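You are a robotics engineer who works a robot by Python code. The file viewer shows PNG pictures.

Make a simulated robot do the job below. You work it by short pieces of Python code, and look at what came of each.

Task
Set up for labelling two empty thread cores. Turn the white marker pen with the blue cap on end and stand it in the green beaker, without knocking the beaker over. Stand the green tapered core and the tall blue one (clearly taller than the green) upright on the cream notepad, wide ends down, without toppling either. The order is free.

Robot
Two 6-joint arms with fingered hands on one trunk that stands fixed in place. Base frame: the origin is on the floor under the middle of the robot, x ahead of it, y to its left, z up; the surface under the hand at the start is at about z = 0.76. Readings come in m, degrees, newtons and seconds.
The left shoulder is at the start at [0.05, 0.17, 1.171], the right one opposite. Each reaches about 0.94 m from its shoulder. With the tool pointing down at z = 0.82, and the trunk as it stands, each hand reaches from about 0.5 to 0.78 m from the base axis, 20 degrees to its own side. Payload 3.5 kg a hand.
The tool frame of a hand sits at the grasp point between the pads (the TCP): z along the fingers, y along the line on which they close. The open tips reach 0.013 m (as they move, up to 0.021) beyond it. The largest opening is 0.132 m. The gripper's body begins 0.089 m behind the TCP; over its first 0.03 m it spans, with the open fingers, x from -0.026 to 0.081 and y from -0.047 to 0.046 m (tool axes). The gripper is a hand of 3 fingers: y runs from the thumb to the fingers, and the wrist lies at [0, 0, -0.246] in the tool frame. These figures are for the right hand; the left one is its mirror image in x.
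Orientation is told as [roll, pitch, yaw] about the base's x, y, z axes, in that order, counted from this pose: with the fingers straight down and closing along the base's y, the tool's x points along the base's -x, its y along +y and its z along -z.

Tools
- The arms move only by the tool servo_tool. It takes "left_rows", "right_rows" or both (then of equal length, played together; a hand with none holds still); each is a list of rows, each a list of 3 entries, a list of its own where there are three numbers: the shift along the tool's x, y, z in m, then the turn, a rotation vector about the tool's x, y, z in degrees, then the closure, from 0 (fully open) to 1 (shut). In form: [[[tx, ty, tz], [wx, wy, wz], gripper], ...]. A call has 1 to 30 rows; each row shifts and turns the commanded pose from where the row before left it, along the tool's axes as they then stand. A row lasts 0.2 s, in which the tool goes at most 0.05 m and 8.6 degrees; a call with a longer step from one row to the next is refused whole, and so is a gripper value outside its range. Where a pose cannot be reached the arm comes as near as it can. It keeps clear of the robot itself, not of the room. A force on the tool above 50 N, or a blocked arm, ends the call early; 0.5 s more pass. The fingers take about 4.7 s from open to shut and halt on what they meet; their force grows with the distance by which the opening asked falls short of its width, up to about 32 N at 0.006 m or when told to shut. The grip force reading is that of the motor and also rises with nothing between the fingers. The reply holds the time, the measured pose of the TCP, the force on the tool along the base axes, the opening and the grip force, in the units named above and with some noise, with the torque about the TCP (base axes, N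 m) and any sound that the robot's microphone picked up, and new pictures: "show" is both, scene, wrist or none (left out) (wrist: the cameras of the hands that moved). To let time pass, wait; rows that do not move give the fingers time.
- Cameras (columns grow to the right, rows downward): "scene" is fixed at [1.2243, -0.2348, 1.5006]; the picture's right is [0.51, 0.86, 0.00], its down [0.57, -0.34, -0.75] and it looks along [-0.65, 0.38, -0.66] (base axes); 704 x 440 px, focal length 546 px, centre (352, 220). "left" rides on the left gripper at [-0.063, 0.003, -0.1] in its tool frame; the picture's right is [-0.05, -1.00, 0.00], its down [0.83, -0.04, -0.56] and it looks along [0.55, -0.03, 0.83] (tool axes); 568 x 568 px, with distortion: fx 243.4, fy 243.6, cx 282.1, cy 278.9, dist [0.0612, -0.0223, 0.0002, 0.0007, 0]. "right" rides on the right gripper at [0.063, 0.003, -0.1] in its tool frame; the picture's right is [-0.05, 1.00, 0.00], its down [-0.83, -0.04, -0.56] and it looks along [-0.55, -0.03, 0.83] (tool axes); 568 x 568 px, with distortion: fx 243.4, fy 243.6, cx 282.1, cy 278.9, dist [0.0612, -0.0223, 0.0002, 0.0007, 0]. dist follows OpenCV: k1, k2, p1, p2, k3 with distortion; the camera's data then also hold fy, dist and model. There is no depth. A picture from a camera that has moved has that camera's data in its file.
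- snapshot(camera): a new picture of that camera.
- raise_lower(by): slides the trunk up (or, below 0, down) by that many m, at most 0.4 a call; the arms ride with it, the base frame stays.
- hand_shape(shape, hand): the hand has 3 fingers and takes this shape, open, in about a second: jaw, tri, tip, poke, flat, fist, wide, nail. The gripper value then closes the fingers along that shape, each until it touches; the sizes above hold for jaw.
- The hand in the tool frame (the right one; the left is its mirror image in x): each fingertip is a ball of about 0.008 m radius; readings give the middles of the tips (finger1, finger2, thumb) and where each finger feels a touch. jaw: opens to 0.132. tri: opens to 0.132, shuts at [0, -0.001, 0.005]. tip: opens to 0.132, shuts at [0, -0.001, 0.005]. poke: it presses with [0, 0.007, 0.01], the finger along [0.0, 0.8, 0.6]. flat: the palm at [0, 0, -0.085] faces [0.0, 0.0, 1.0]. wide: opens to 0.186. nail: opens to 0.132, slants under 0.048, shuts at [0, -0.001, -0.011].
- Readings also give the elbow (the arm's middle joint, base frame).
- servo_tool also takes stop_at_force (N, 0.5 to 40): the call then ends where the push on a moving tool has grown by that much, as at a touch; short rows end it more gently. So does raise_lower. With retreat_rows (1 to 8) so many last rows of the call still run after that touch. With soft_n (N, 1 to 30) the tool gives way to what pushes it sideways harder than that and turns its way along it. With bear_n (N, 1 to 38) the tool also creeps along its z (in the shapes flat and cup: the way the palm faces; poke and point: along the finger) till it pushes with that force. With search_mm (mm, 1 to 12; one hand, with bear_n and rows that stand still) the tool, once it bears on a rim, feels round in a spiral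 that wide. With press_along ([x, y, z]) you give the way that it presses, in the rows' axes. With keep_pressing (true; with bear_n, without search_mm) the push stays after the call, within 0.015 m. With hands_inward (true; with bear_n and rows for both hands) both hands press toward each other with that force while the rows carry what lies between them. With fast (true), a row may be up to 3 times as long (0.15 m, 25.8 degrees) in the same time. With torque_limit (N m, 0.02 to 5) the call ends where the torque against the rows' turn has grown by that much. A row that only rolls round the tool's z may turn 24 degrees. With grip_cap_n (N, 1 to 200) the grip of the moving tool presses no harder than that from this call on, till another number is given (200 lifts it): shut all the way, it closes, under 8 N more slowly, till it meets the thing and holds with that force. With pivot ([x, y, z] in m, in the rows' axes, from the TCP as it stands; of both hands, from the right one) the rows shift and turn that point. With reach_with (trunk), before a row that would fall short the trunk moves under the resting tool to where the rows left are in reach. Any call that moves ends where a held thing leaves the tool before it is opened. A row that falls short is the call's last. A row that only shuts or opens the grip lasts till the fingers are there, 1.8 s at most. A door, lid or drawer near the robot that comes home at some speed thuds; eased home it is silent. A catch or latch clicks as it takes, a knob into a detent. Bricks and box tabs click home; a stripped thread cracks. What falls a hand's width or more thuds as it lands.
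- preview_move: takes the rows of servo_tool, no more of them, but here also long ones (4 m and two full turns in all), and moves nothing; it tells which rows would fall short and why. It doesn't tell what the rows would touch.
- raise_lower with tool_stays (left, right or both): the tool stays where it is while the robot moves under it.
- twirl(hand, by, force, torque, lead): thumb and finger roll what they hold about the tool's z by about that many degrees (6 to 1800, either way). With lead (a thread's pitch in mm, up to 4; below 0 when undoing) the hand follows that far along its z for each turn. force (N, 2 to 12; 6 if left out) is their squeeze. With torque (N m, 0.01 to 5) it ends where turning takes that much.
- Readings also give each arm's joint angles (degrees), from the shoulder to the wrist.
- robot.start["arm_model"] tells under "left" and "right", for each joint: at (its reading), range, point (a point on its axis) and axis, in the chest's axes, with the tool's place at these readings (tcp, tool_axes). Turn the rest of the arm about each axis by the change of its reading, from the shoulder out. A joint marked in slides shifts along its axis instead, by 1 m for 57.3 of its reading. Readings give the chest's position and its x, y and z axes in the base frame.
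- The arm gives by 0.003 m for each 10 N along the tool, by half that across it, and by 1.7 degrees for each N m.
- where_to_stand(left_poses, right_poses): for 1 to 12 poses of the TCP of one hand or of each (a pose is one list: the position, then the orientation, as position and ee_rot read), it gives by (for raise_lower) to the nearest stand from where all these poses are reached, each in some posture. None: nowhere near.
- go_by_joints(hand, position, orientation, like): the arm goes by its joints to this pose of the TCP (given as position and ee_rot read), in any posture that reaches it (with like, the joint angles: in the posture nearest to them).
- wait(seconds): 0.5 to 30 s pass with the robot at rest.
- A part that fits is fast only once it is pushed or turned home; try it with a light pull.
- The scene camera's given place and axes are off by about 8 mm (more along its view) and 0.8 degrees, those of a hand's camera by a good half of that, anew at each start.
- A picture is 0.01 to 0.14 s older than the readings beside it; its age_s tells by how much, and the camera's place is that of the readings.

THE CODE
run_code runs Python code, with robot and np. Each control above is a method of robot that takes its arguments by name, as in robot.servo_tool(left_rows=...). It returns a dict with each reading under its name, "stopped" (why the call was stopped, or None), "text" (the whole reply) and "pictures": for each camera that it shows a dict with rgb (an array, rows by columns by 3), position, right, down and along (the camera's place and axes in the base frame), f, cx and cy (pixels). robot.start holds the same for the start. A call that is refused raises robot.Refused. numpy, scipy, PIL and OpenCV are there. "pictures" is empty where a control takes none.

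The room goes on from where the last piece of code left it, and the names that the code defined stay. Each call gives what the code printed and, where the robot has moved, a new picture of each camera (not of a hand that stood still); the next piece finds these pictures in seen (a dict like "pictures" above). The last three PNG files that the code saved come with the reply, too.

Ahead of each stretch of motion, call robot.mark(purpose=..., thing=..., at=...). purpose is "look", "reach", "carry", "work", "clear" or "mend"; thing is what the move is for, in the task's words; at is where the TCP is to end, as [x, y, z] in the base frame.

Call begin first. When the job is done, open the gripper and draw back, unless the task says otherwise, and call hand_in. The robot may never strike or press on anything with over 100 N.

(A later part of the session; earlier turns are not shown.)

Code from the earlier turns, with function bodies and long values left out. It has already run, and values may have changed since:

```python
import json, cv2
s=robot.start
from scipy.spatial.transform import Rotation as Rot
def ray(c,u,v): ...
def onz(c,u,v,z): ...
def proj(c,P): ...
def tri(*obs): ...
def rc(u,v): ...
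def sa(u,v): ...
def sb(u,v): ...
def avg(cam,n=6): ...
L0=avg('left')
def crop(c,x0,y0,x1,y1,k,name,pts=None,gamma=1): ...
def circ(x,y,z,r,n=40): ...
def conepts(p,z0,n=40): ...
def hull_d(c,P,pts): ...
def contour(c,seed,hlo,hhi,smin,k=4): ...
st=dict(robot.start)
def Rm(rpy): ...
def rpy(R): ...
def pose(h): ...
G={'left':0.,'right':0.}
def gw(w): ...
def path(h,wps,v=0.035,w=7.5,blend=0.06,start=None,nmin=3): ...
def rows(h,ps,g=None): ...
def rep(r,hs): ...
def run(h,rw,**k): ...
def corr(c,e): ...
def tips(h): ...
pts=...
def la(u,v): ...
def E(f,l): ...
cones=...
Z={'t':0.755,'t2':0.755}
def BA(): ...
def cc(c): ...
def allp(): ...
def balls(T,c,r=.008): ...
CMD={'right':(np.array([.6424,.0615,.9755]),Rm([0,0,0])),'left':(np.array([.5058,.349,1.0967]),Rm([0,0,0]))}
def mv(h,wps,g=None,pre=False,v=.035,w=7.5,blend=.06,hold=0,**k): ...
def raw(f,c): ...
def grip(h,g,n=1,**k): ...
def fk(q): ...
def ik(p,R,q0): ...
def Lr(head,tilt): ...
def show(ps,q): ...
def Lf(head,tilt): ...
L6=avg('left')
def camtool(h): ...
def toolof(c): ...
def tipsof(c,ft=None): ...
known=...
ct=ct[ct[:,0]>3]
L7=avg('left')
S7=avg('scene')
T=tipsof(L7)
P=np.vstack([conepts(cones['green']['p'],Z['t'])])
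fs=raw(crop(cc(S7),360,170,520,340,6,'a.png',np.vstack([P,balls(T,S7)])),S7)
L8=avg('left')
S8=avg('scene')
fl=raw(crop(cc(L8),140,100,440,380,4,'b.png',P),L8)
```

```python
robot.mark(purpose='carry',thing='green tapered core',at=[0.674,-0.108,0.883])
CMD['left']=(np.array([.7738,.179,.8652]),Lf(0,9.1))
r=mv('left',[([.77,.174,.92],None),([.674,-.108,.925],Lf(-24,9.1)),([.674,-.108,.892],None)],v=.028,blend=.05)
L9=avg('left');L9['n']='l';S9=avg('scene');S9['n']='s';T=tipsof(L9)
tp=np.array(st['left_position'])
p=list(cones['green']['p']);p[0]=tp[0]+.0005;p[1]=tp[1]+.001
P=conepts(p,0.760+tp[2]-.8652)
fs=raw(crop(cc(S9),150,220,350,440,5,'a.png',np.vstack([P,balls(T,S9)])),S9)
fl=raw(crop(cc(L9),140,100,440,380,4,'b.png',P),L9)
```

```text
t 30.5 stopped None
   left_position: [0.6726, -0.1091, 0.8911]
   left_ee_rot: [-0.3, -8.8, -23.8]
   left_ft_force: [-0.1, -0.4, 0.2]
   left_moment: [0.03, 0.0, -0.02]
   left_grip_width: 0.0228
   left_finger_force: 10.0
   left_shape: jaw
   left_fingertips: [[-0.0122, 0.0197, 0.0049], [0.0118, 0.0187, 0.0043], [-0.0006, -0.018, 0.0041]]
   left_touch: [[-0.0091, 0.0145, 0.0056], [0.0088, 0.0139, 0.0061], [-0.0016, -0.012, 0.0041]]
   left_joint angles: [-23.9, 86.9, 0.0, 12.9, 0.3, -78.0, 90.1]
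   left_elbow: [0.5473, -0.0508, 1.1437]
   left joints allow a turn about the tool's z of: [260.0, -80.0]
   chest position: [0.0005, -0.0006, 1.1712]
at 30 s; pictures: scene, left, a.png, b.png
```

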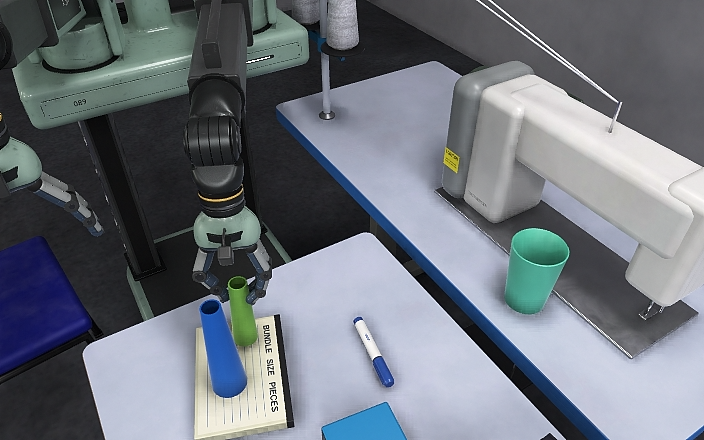

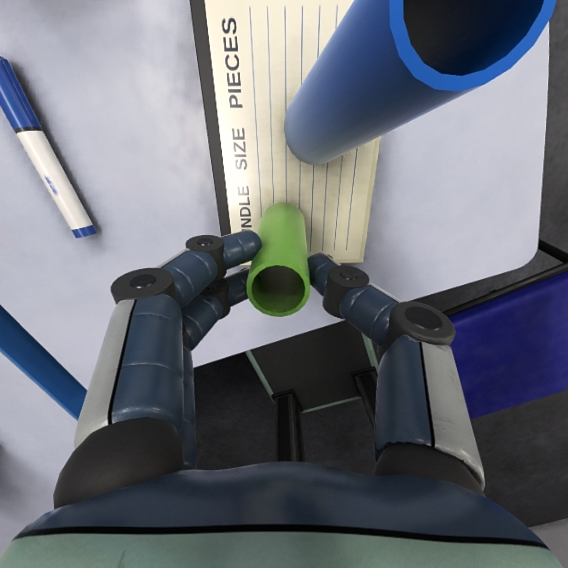

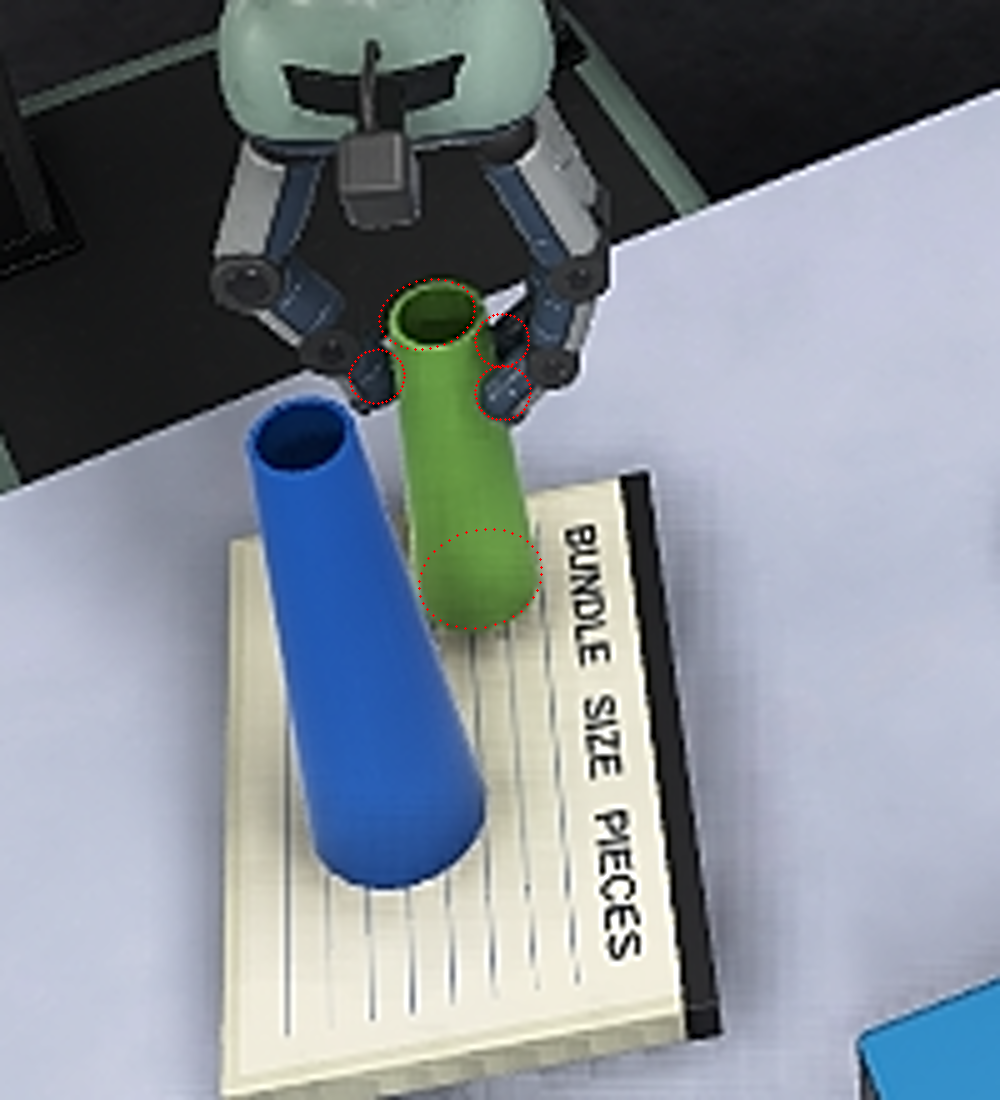

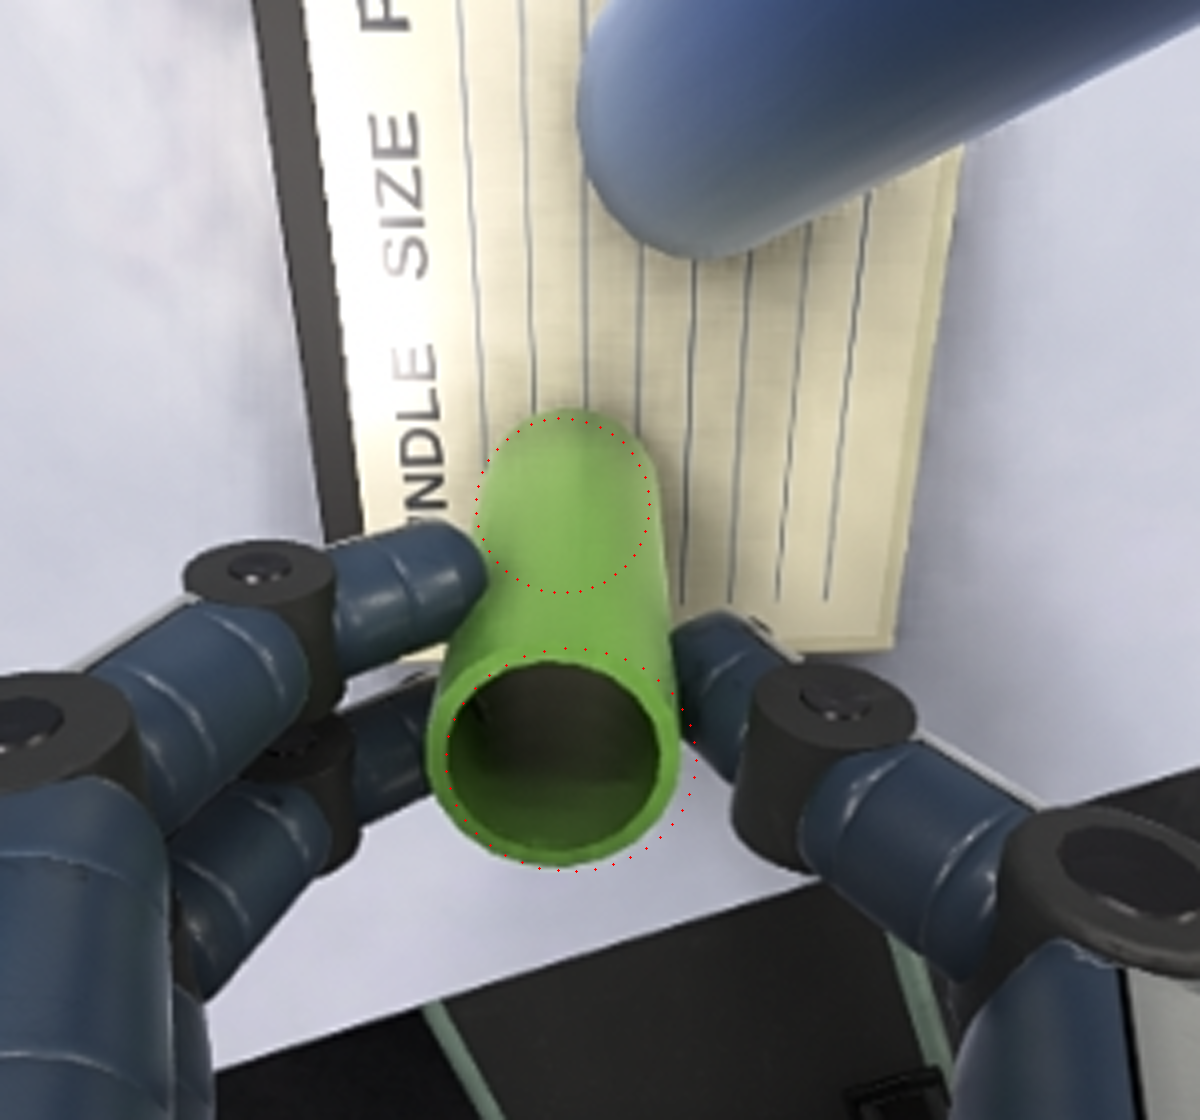

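```python
dn=(CMD['left'][1].T@np.array([0,0,-.0015])).tolist()
r=run('left',[[dn,[0,0,0],1.0]]*9,stop_at_force=2.0)
CMD['left']=pose('left')
```

```text
t 32.7 stopped stopped in row 9 (left hand): the force on the tool changed by as much as was asked; the commanded pose now lies on the row's line, as far along as the tool got
   left_position: [0.6762, -0.1092, 0.8824]
   left_ee_rot: [-0.3, -8.8, -23.8]
   left_ft_force: [-1.1, -0.5, 0.0]
   left_moment: [0.02, 0.0, 0.03]
   left_grip_width: 0.0229
   left_finger_force: 10.4
   left_shape: jaw
   left_fingertips: [[-0.0122, 0.0197, 0.0049], [0.0118, 0.0187, 0.0043], [-0.0006, -0.018, 0.0041]]
   left_touch: [[-0.0099, 0.0132, 0.0051], [0.009, 0.0142, 0.0061], [-0.0014, -0.0132, 0.0036]]
   left_joint angles: [-23.9, 86.1, 0.0, 13.1, 0.3, -77.2, 90.1]
   left_elbow: [0.5477, -0.0498, 1.1353]
   left joints allow a turn about the tool's z of: [260.0, -80.0]
   chest position: [0.0005, -0.0006, 1.1712]
   stopped in row 9 (left hand): the force on the tool changed by as much as was asked; the commanded pose now lies on the row's line, as far along as the tool got
at 33 s; pictures: scene, left
```

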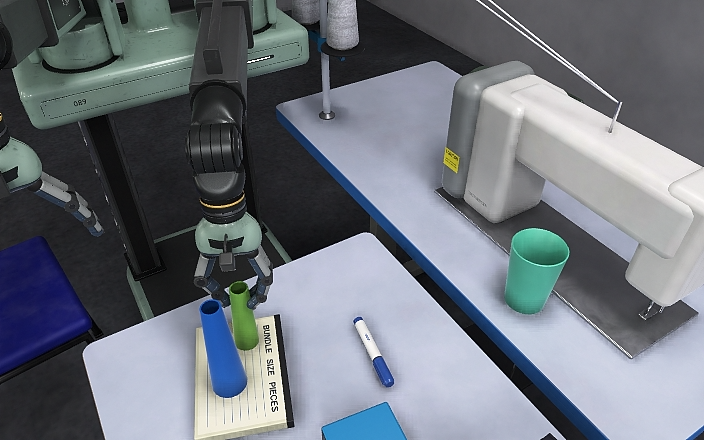

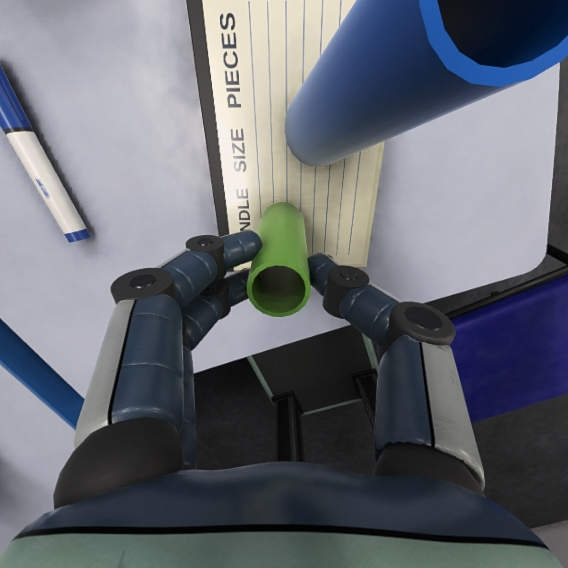

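```python
robot.mark(purpose='clear',thing='green tapered core',at=[0.668,-0.104,0.955])
r=grip('left',gw(.06),1)
if st['left_grip_width']>0.05:
    CMD['left']=(np.array([.6743,-.1088,.8824]),Lf(-24,9.1))
    ps=path('left',[([.668,-.105,.962],None),([.715,.045,.95],Lf(-13,8)),([.7435,.0687,.815],Lf(-10,7.5))],v=.028,blend=.05,start=CMD['left'])
    rw=rows('left',ps);print(robot.preview_move(left_rows=rw)['text'])
    for p,R in ps: print(p,p+R@[0,-.039,.013])
```

```text
t 33.9 stopped None
   left_position: [0.6737, -0.109, 0.8811]
   left_ee_rot: [-0.3, -8.8, -23.8]
   left_ft_force: [-0.6, 0.7, 0.1]
   left_mean force: [0.25, 0.04, 0.31]
   left_moment: [0.0, -0.01, 0.01]
   left_grip_width: 0.0594
   left_finger_force: 0.1
   left_shape: jaw
   left_fingertips: [[-0.012, 0.0383, 0.0052], [0.0114, 0.0378, 0.0046], [0.0007, -0.0393, 0.0041]]
   left_joint angles: [-23.8, 86.0, 0.0, 13.0, 0.3, -77.2, 90.0]
   left_elbow: [0.5489, -0.0537, 1.1329]
   left joints allow a turn about the tool's z of: [260.0, -80.0]
   chest position: [0.0005, -0.0006, 1.1712]
every row is in reach
left fingertips at the last pose, as now bent (base frame): [[0.763, 0.105, 0.811], [0.74, 0.109, 0.807], [0.738, 0.031, 0.81]]
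[ 0.6743 -0.1088  0.8824] [ 0.6603 -0.1453  0.8696]
[ 0.6736 -0.1084  0.8914] [ 0.6596 -0.1448  0.8785]
[ 0.6722 -0.1075  0.9092] [ 0.6582 -0.144   0.8964]
[ 0.6703 -0.1056  0.9353] [ 0.6564 -0.1421  0.9225]
[ 0.671  -0.0977  0.9544] [ 0.6573 -0.1343  0.9415]
[ 0.6765 -0.0779  0.9592] [ 0.6638 -0.1148  0.9464]
[ 0.6844 -0.0527  0.9578] [ 0.6728 -0.09    0.945 ]
[ 0.6924 -0.0271  0.9558] [ 0.682  -0.0647  0.9429]
[ 0.7004 -0.0015  0.9537] [ 0.6912 -0.0394  0.9408]
[0.7084 0.0233 0.9506] [ 0.7004 -0.0149  0.9378]
[0.7156 0.0418 0.9404] [0.7084 0.0034 0.9275]
[0.7215 0.0502 0.9187] [0.7149 0.0117 0.9058]
[0.727 0.055 0.893] [0.7208 0.0165 0.8801]
[0.7325 0.0596 0.867 ] [0.7267 0.021  0.8541]
[0.738  0.0641 0.841 ] [0.7325 0.0255 0.8281]
[0.7417 0.0672 0.8237] [0.7364 0.0285 0.8108]
[0.7435 0.0687 0.815 ] [0.7384 0.03   0.8021]
at 34 s; pictures: scene, left
```

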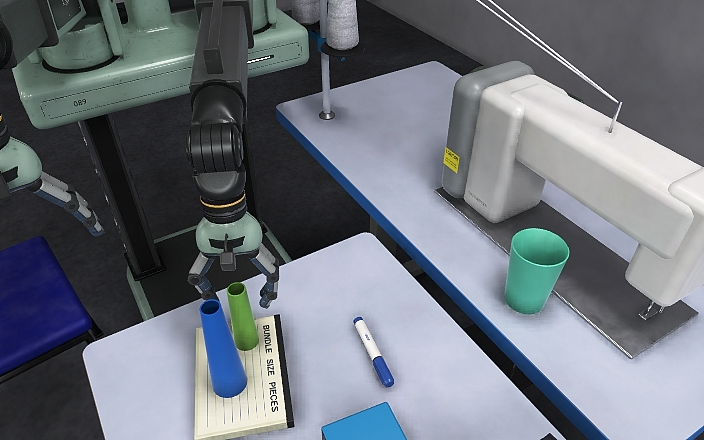

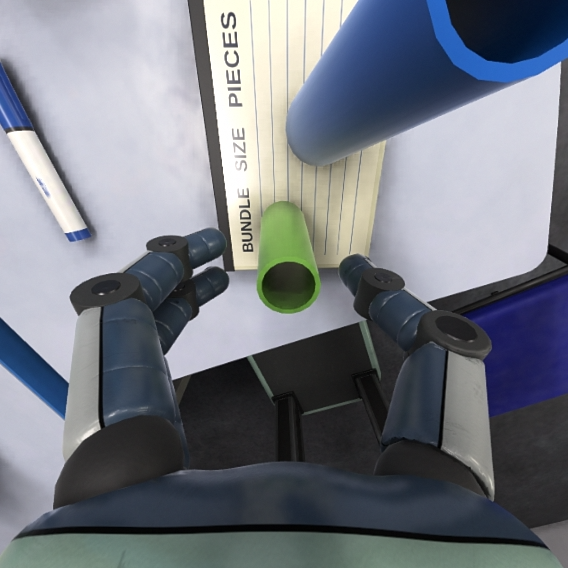

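```python
for i in range(7,len(rw)): rw[i][2]=gw(.04)
robot.mark(purpose='reach',thing='white marker pen with the blue cap',at=[0.749,0.068,0.775])
r=run('left',rw);CMD['left']=ps[-1]
L10=avg('left');L10['n']='l';S10=avg('scene');S10['n']='s';T=tipsof(L10);print(toolof(L10)[0],T)
PA=np.array([.7275,.0718,.769]);PB=np.array([.860,.0485,.770])
P=np.linspace(PA,PB,30)
fs=raw(crop(cc(S10),270,230,450,410,6,'a.png',np.vstack([P,balls(T,S10)])),S10)
fl=raw(crop(cc(L10),140,0,440,320,4,'b.png',np.vstack([P,balls(T,L10)])),L10)
```

```text
t 37.6 stopped None
   left_position: [0.7444, 0.0693, 0.8148]
   left_ee_rot: [0.1, -7.4, -10.2]
   left_ft_force: [0.3, -0.5, -0.3]
   left_moment: [0.01, 0.0, 0.01]
   left_grip_width: 0.039
   left_finger_force: 0.0
   left_shape: jaw
   left_fingertips: [[-0.0122, 0.0272, 0.0053], [0.0123, 0.0281, 0.0065], [-0.0001, -0.0285, 0.0029]]
   left_joint angles: [-8.1, 80.5, 0.0, 14.9, 0.2, -73.1, 87.9]
   left_elbow: [0.6144, 0.0908, 1.0766]
   left joints allow a turn about the tool's z of: [260.0, -80.0]
   chest position: [0.0006, -0.0003, 1.1712]
[0.7437 0.069  0.8151] [[0.7611 0.0935 0.8115]
 [0.7375 0.0987 0.8071]
 [0.7391 0.0408 0.8121]]
at 38 s; pictures: scene, left, a.png, b.png
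```

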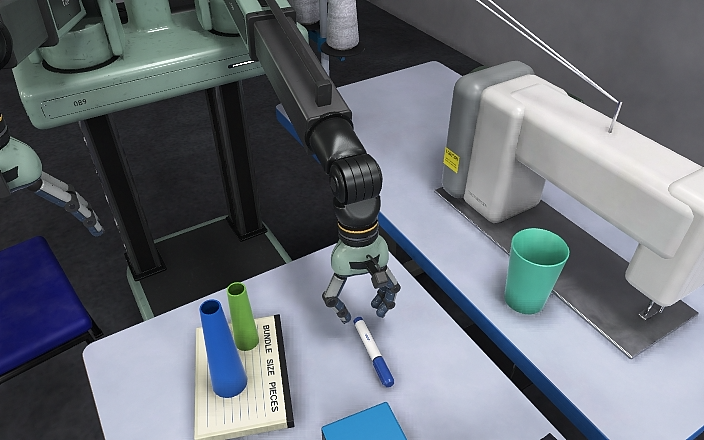

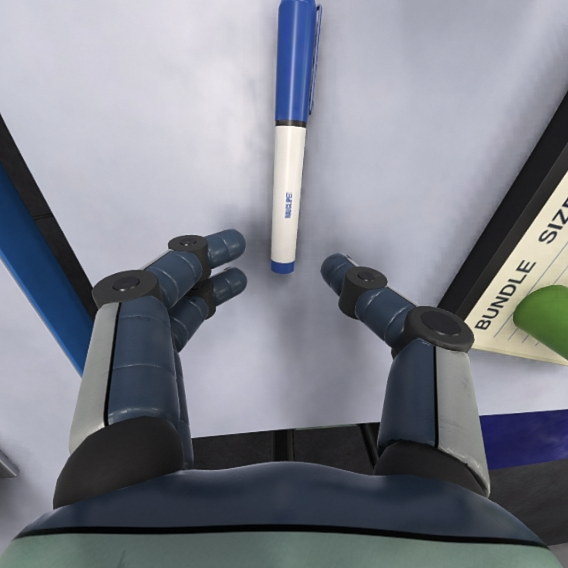

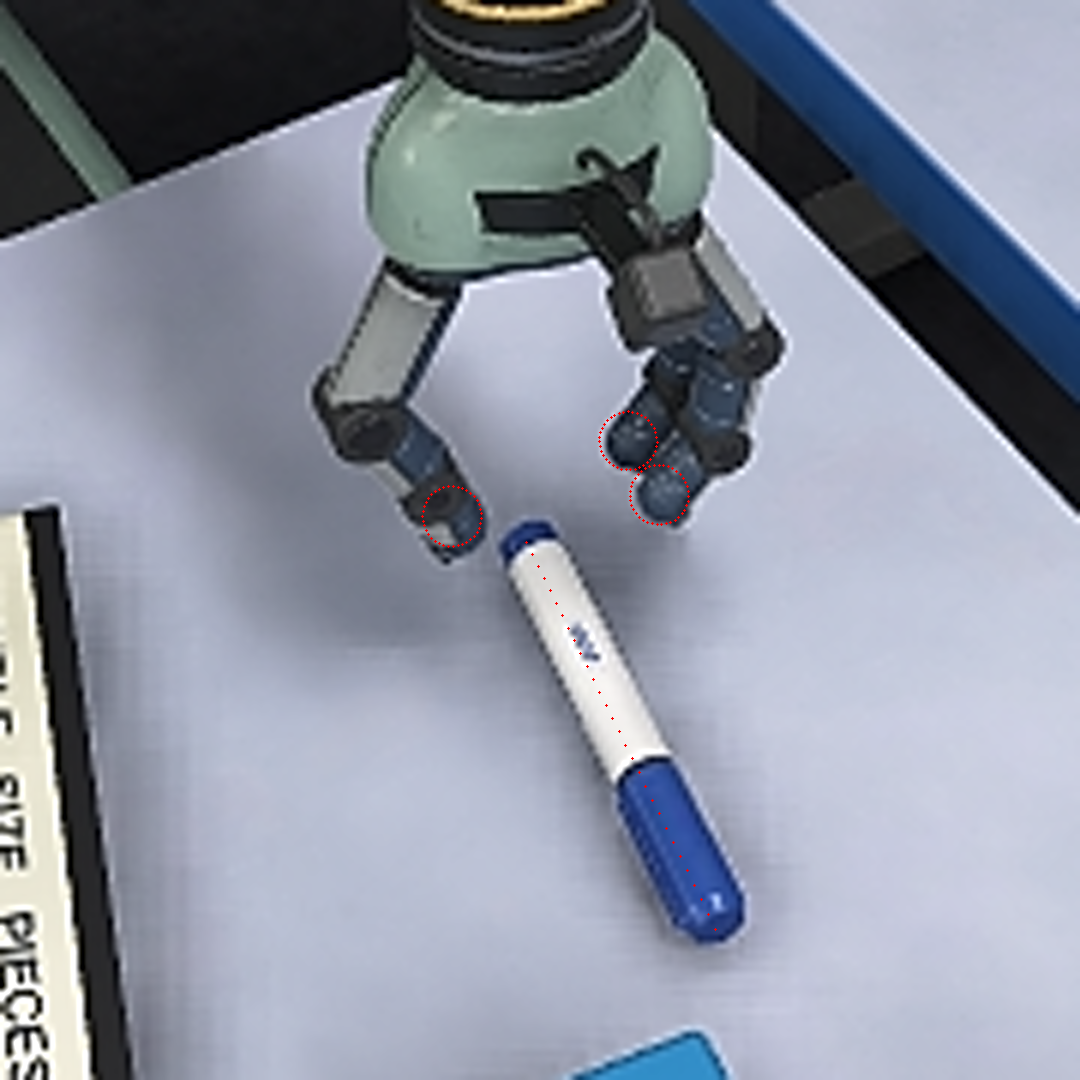

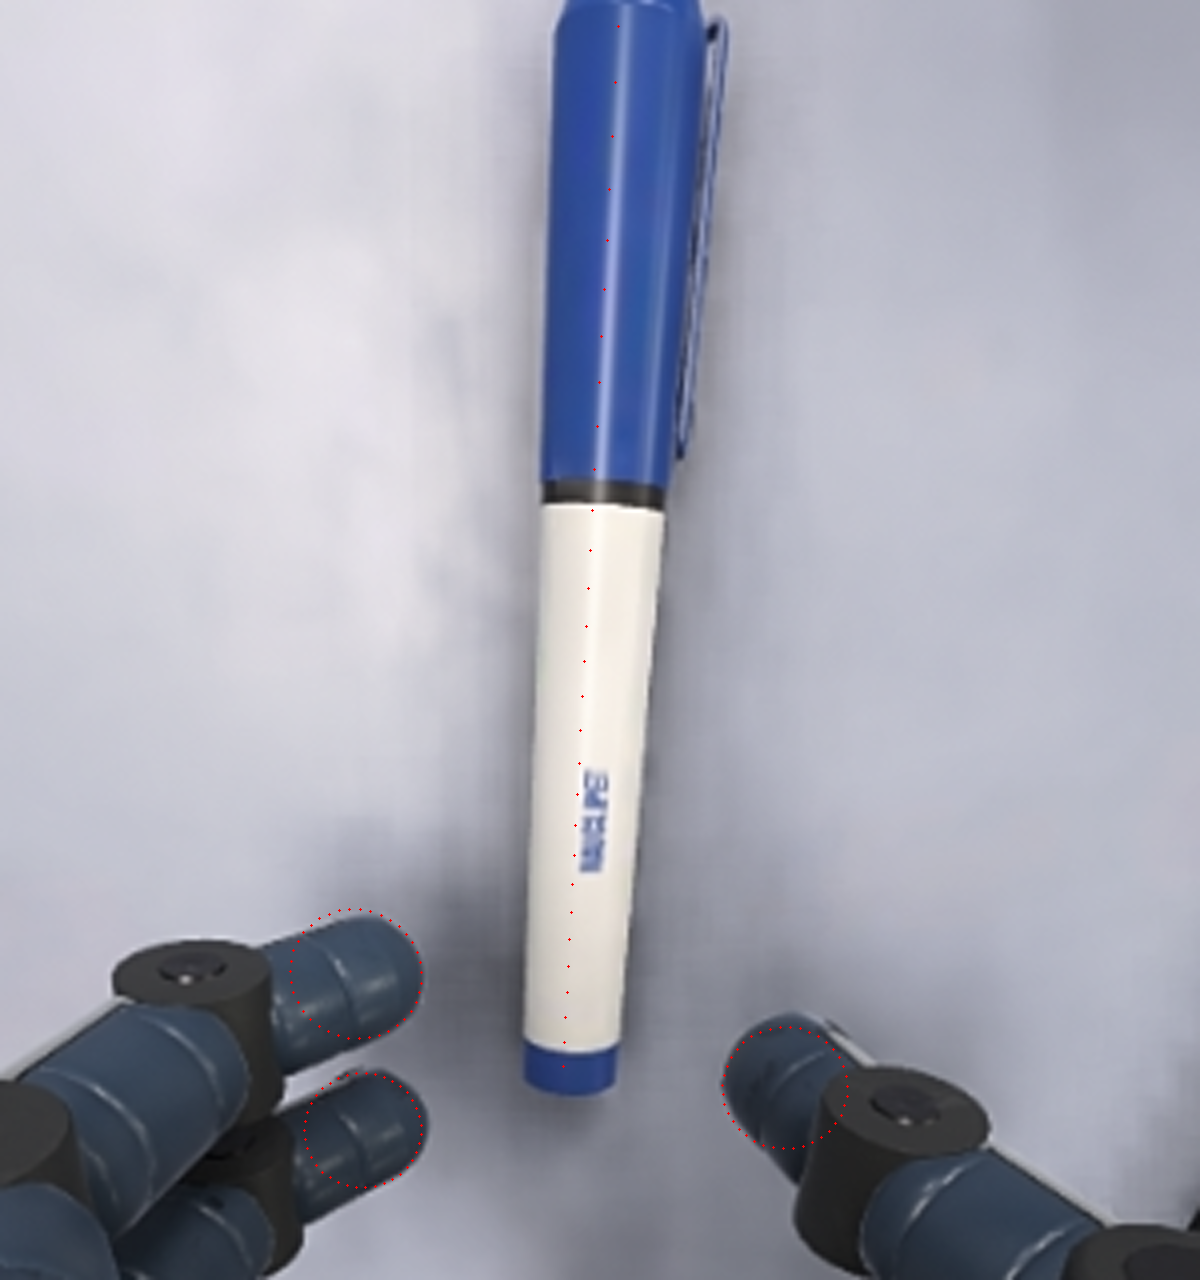

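```python
a=onz(cc(L10),*fl(570,1072)[1:],.769);b=onz(cc(L10),*fl(604,492)[1:],.7695);u=(b-a)/np.linalg.norm(b-a);print(a,b,np.degrees(np.arctan2(u[1],u[0])))
gp=a+u*.0205
CMD['left']=(np.array([.7437,.069,.815]),CMD['left'][1])
r=mv('left',[([gp[0],gp[1],.783],None)],v=.016)
dn=(CMD['left'][1].T@np.array([0,0,-.0015])).tolist()
r=run('left',[[dn,[0,0,0],G['left']]]*9,stop_at_force=2.0)
L11=avg('left');L11['n']='l';S11=avg('scene');S11['n']='s';T=tipsof(L11);print(toolof(L11)[0],T)
fs=raw(crop(cc(S11),290,260,430,400,7,'a.png'),S11)
fl=raw(crop(cc(L11),140,100,440,380,4,'b.png'),L11)
```

```text
[0.7262 0.0706 0.769 ] [0.8116 0.0555 0.7695] -10.050744772995426
t 38.9 stopped None
   left_position: [0.7473, 0.0692, 0.7843]
   left_ee_rot: [0.1, -7.4, -10.2]
   left_ft_force: [-0.2, 1.2, -0.2]
   left_moment: [0.01, -0.02, -0.01]
   left_grip_width: 0.039
   left_finger_force: 0.0
   left_shape: jaw
   left_fingertips: [[-0.0122, 0.0272, 0.0053], [0.0123, 0.0281, 0.0065], [-0.0001, -0.0285, 0.0029]]
   left_joint angles: [-8.2, 78.0, 0.0, 15.3, 0.2, -70.5, 87.9]
   left_elbow: [0.6186, 0.0895, 1.0477]
   left joints allow a turn about the tool's z of: [260.0, -80.0]
   chest position: [0.0006, -0.0003, 1.1712]
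t 40.7 stopped stopped in row 6 (left hand): the force on the tool changed by as much as was asked; the commanded pose now lies on the row's line, as far along as the tool got
   left_position: [0.7484, 0.0685, 0.7762]
   left_ee_rot: [0.2, -7.4, -10.2]
   left_ft_force: [0.2, 0.1, 0.1]
   left_moment: [-0.04, -0.02, 0.04]
   left_grip_width: 0.039
   left_finger_force: 0.0
   left_shape: jaw
   left_fingertips: [[-0.0122, 0.0272, 0.0053], [0.0124, 0.0285, 0.0047], [-0.0001, -0.0285, 0.0029]]
   left_touch: [-, [0.0164, 0.0278, 0.015], -]
   left_joint angles: [-8.3, 77.5, 0.0, 15.4, 0.1, -70.1, 88.0]
   left_elbow: [0.6196, 0.087, 1.0448]
   left joints allow a turn about the tool's z of: [260.0, -80.0]
   chest position: [0.0005, -0.0003, 1.1712]
   stopped in row 6 (left hand): the force on the tool changed by as much as was asked; the commanded pose now lies on the row's line, as far along as the tool got
[0.7468 0.0679 0.7774] [[0.7642 0.0924 0.7738]
 [0.7403 0.0981 0.7712]
 [0.7422 0.0398 0.7744]]
at 41 s; pictures: scene, left, a.png, b.png
```

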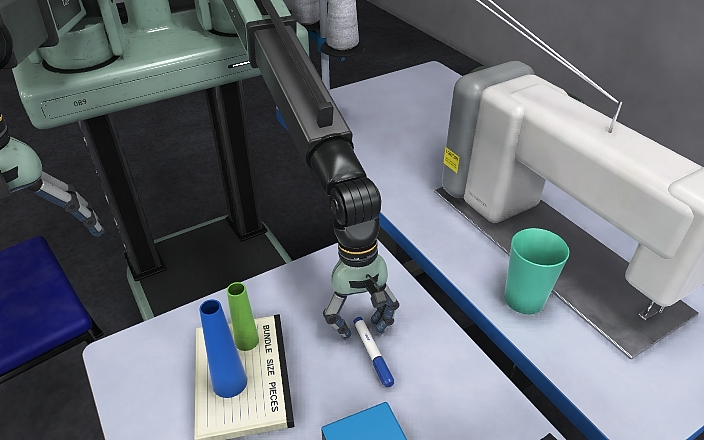

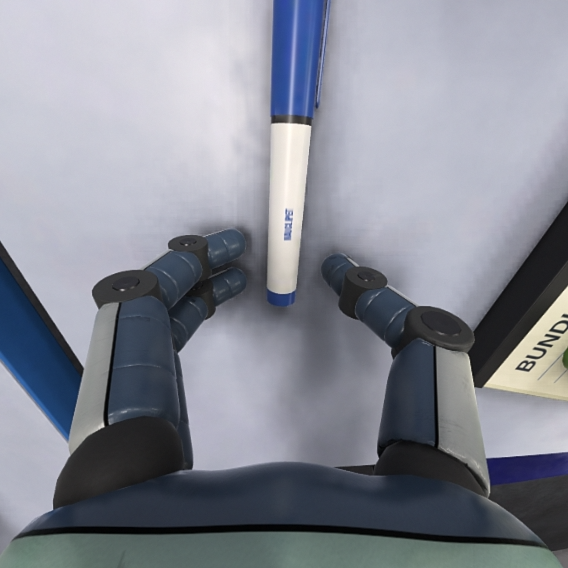

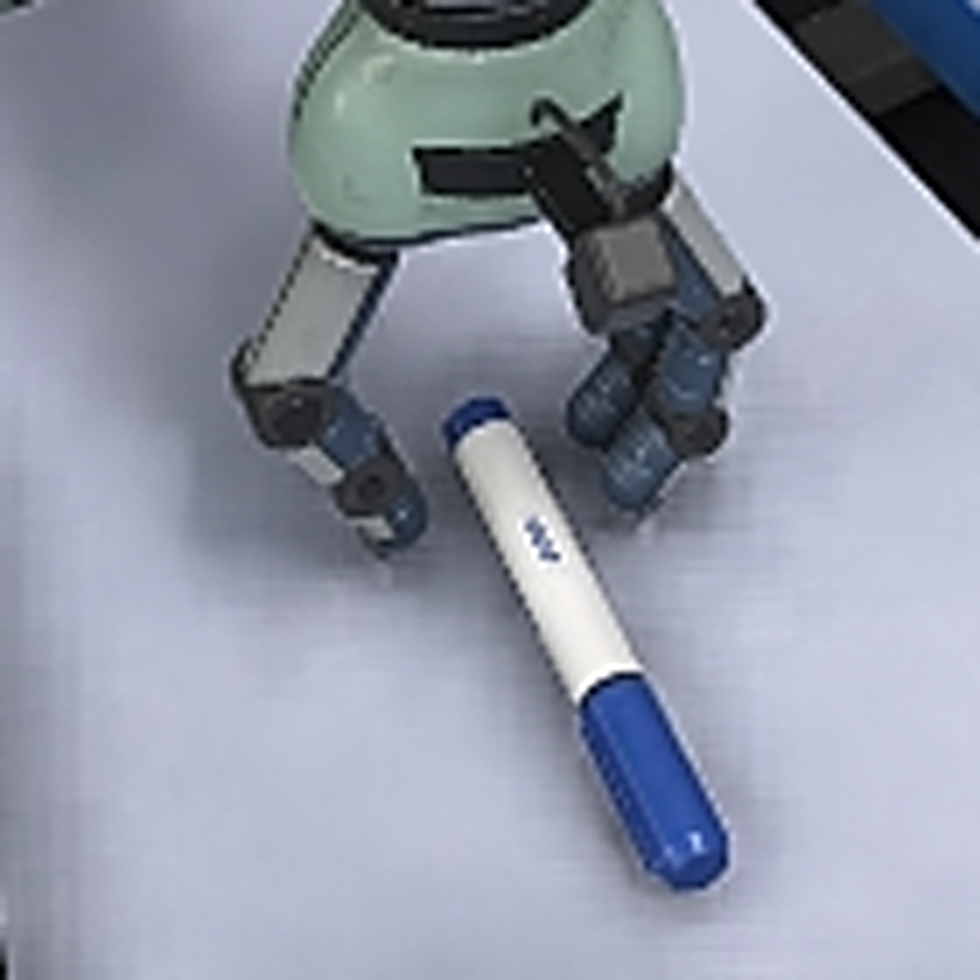

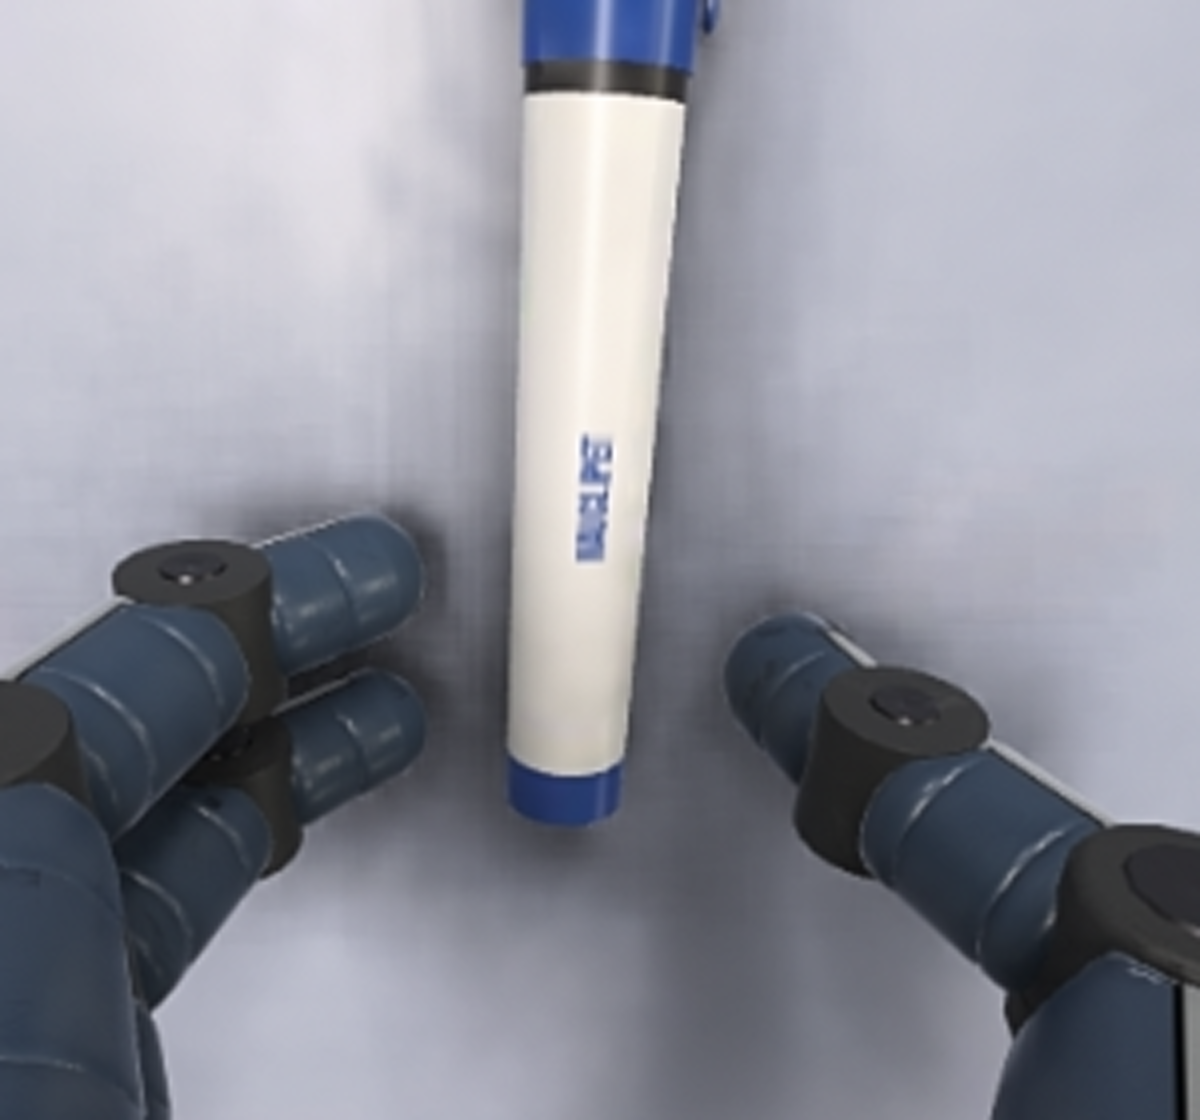

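```python
r=run('left',[[[0,0,0],[0,0,0],G['left']]]*3+[[[0,0,0],[0,0,0],1.0]]*3,bear_n=3,grip_cap_n=10)
L12=avg('left');L12['n']='l';S12=avg('scene');S12['n']='s';T=tipsof(L12);print(toolof(L12)[0],T)
fs=raw(crop(cc(S12),290,260,430,400,7,'a.png'),S12)
fl=raw(crop(cc(L12),140,100,440,380,4,'b.png'),L12)
```

```text
t 43.6 stopped None
   left_position: [0.7467, 0.0672, 0.7758]
   left_ee_rot: [0.1, -7.5, -10.2]
   left_ft_force: [-0.4, -0.6, 2.4]
   left_mean force: [0.33, 0.49, 2.33]
   left_moment: [0.06, 0.0, 0.0]
   left_grip_width: 0.0126
   left_finger_force: 10.2
   left_shape: jaw
   left_fingertips: [[-0.0119, 0.014, 0.0052], [0.0119, 0.015, 0.0052], [0.0, -0.0136, 0.0043]]
   left_touch: [[-0.0115, 0.009, 0.0073], [0.0128, 0.0101, 0.007], [-0.0001, -0.0081, 0.006]]
   left_joint angles: [-8.3, 77.4, 0.0, 15.4, 0.2, -69.9, 88.1]
   left_elbow: [0.6196, 0.087, 1.0448]
   left joints allow a turn about the tool's z of: [260.0, -80.0]
   chest position: [0.0004, -0.0003, 1.1712]
[0.7464 0.0665 0.7782] [[0.7611 0.0781 0.7747]
 [0.7381 0.0832 0.7715]
 [0.7445 0.053  0.7739]]
at 44 s; pictures: scene, left, a.png, b.png
```

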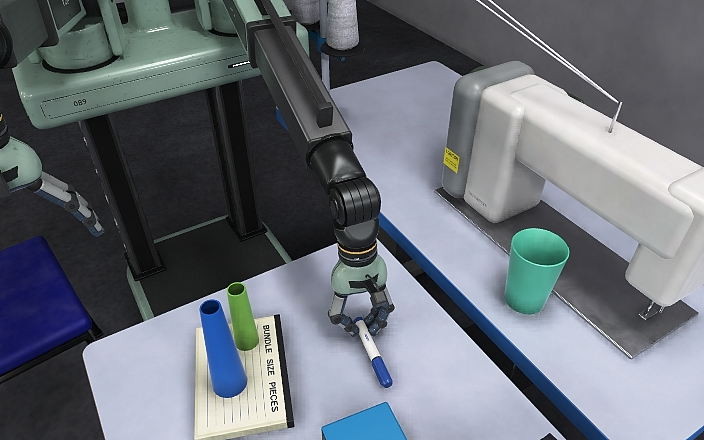

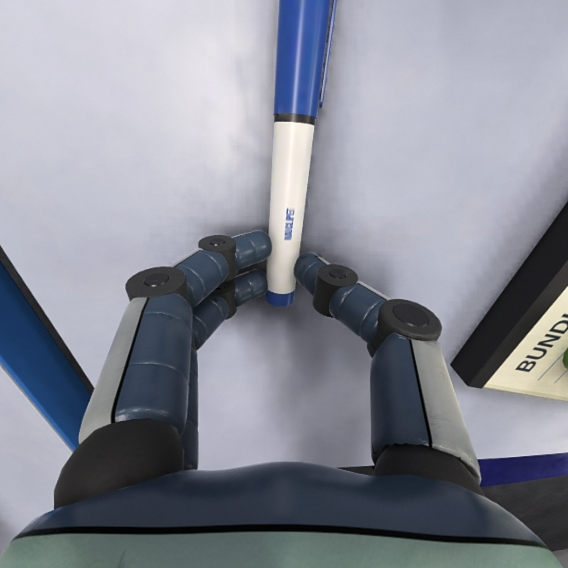

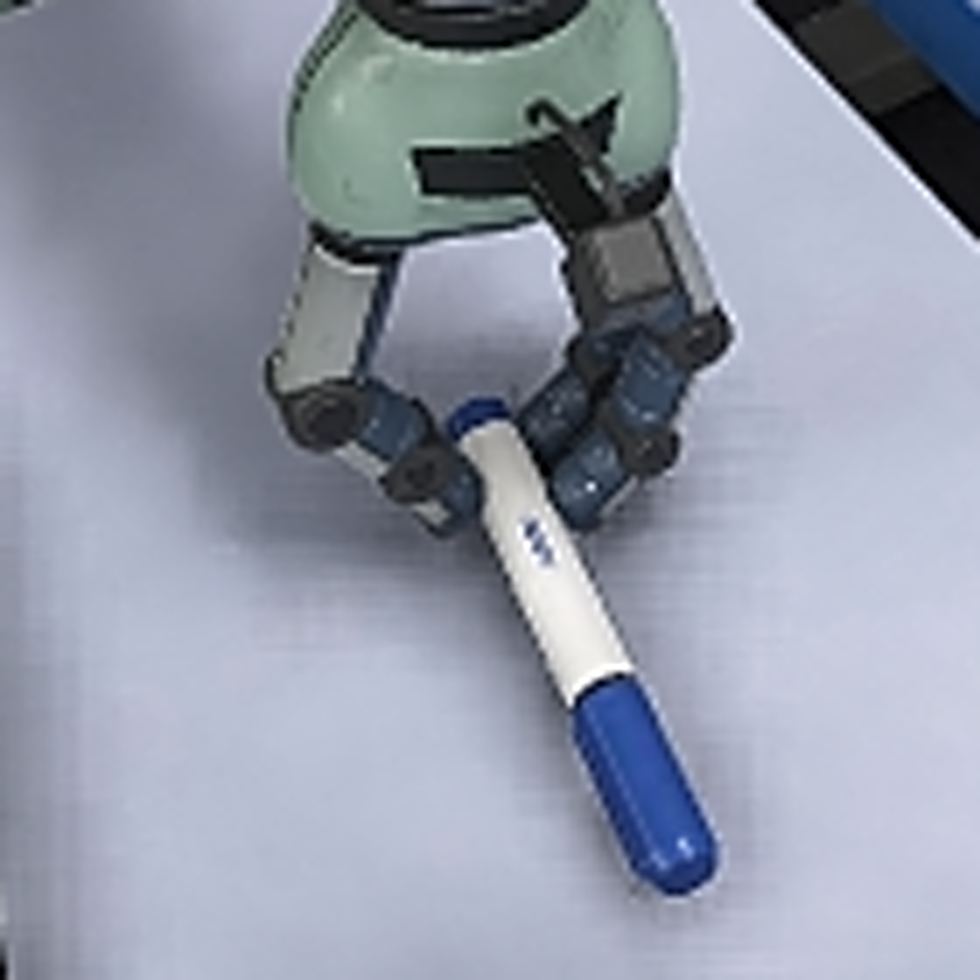

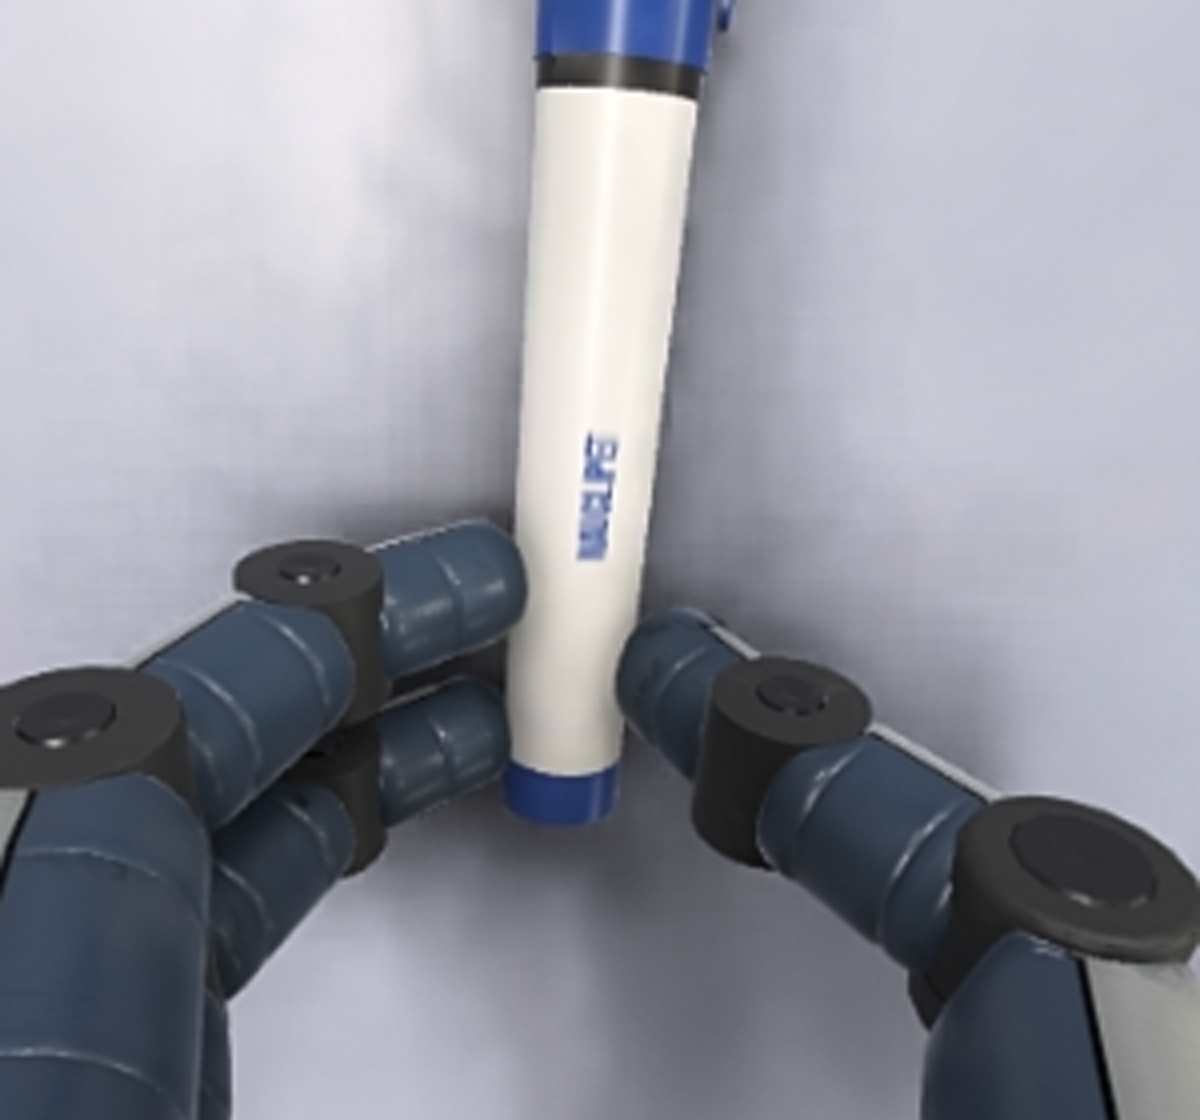

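```python
robot.mark(purpose='carry',thing='white marker pen with the blue cap',at=[0.835,0.355,0.92])
CMD['left']=(np.array([.7467,.0672,.776]),Lf(-10.2,7.5))
r=mv('left',[([.745,.0675,.808],None)],v=.008)
L13=avg('left');L13['n']='l';S13=avg('scene');S13['n']='s';T=tipsof(L13);print(toolof(L13)[0],T)
fs=raw(crop(cc(S13),290,260,430,400,7,'a.png'),S13)
fl=raw(crop(cc(L13),140,100,440,380,4,'b.png'),L13)
```

```text
t 45.4 stopped None
   left_position: [0.7455, 0.0677, 0.8064]
   left_ee_rot: [0.1, -7.4, -10.2]
   left_ft_force: [0.5, -0.7, -0.5]
   left_moment: [-0.03, 0.02, -0.02]
   left_grip_width: 0.0126
   left_finger_force: 10.3
   left_shape: jaw
   left_fingertips: [[-0.0119, 0.014, 0.0052], [0.0119, 0.015, 0.0052], [0.0, -0.0136, 0.0043]]
   left_touch: [[-0.0115, 0.0092, 0.0074], [0.0121, 0.0085, 0.0043], [0.0011, -0.0089, 0.0062]]
   left_joint angles: [-8.3, 79.9, 0.0, 15.0, 0.2, -72.4, 88.0]
   left_elbow: [0.6151, 0.0881, 1.0695]
   left joints allow a turn about the tool's z of: [260.0, -80.0]
   chest position: [0.0006, -0.0003, 1.1712]
[0.7447 0.0665 0.8076] [[0.7594 0.0781 0.8041]
 [0.7364 0.0833 0.801 ]
 [0.7428 0.053  0.8033]]
at 45 s; pictures: scene, left, a.png, b.png
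```

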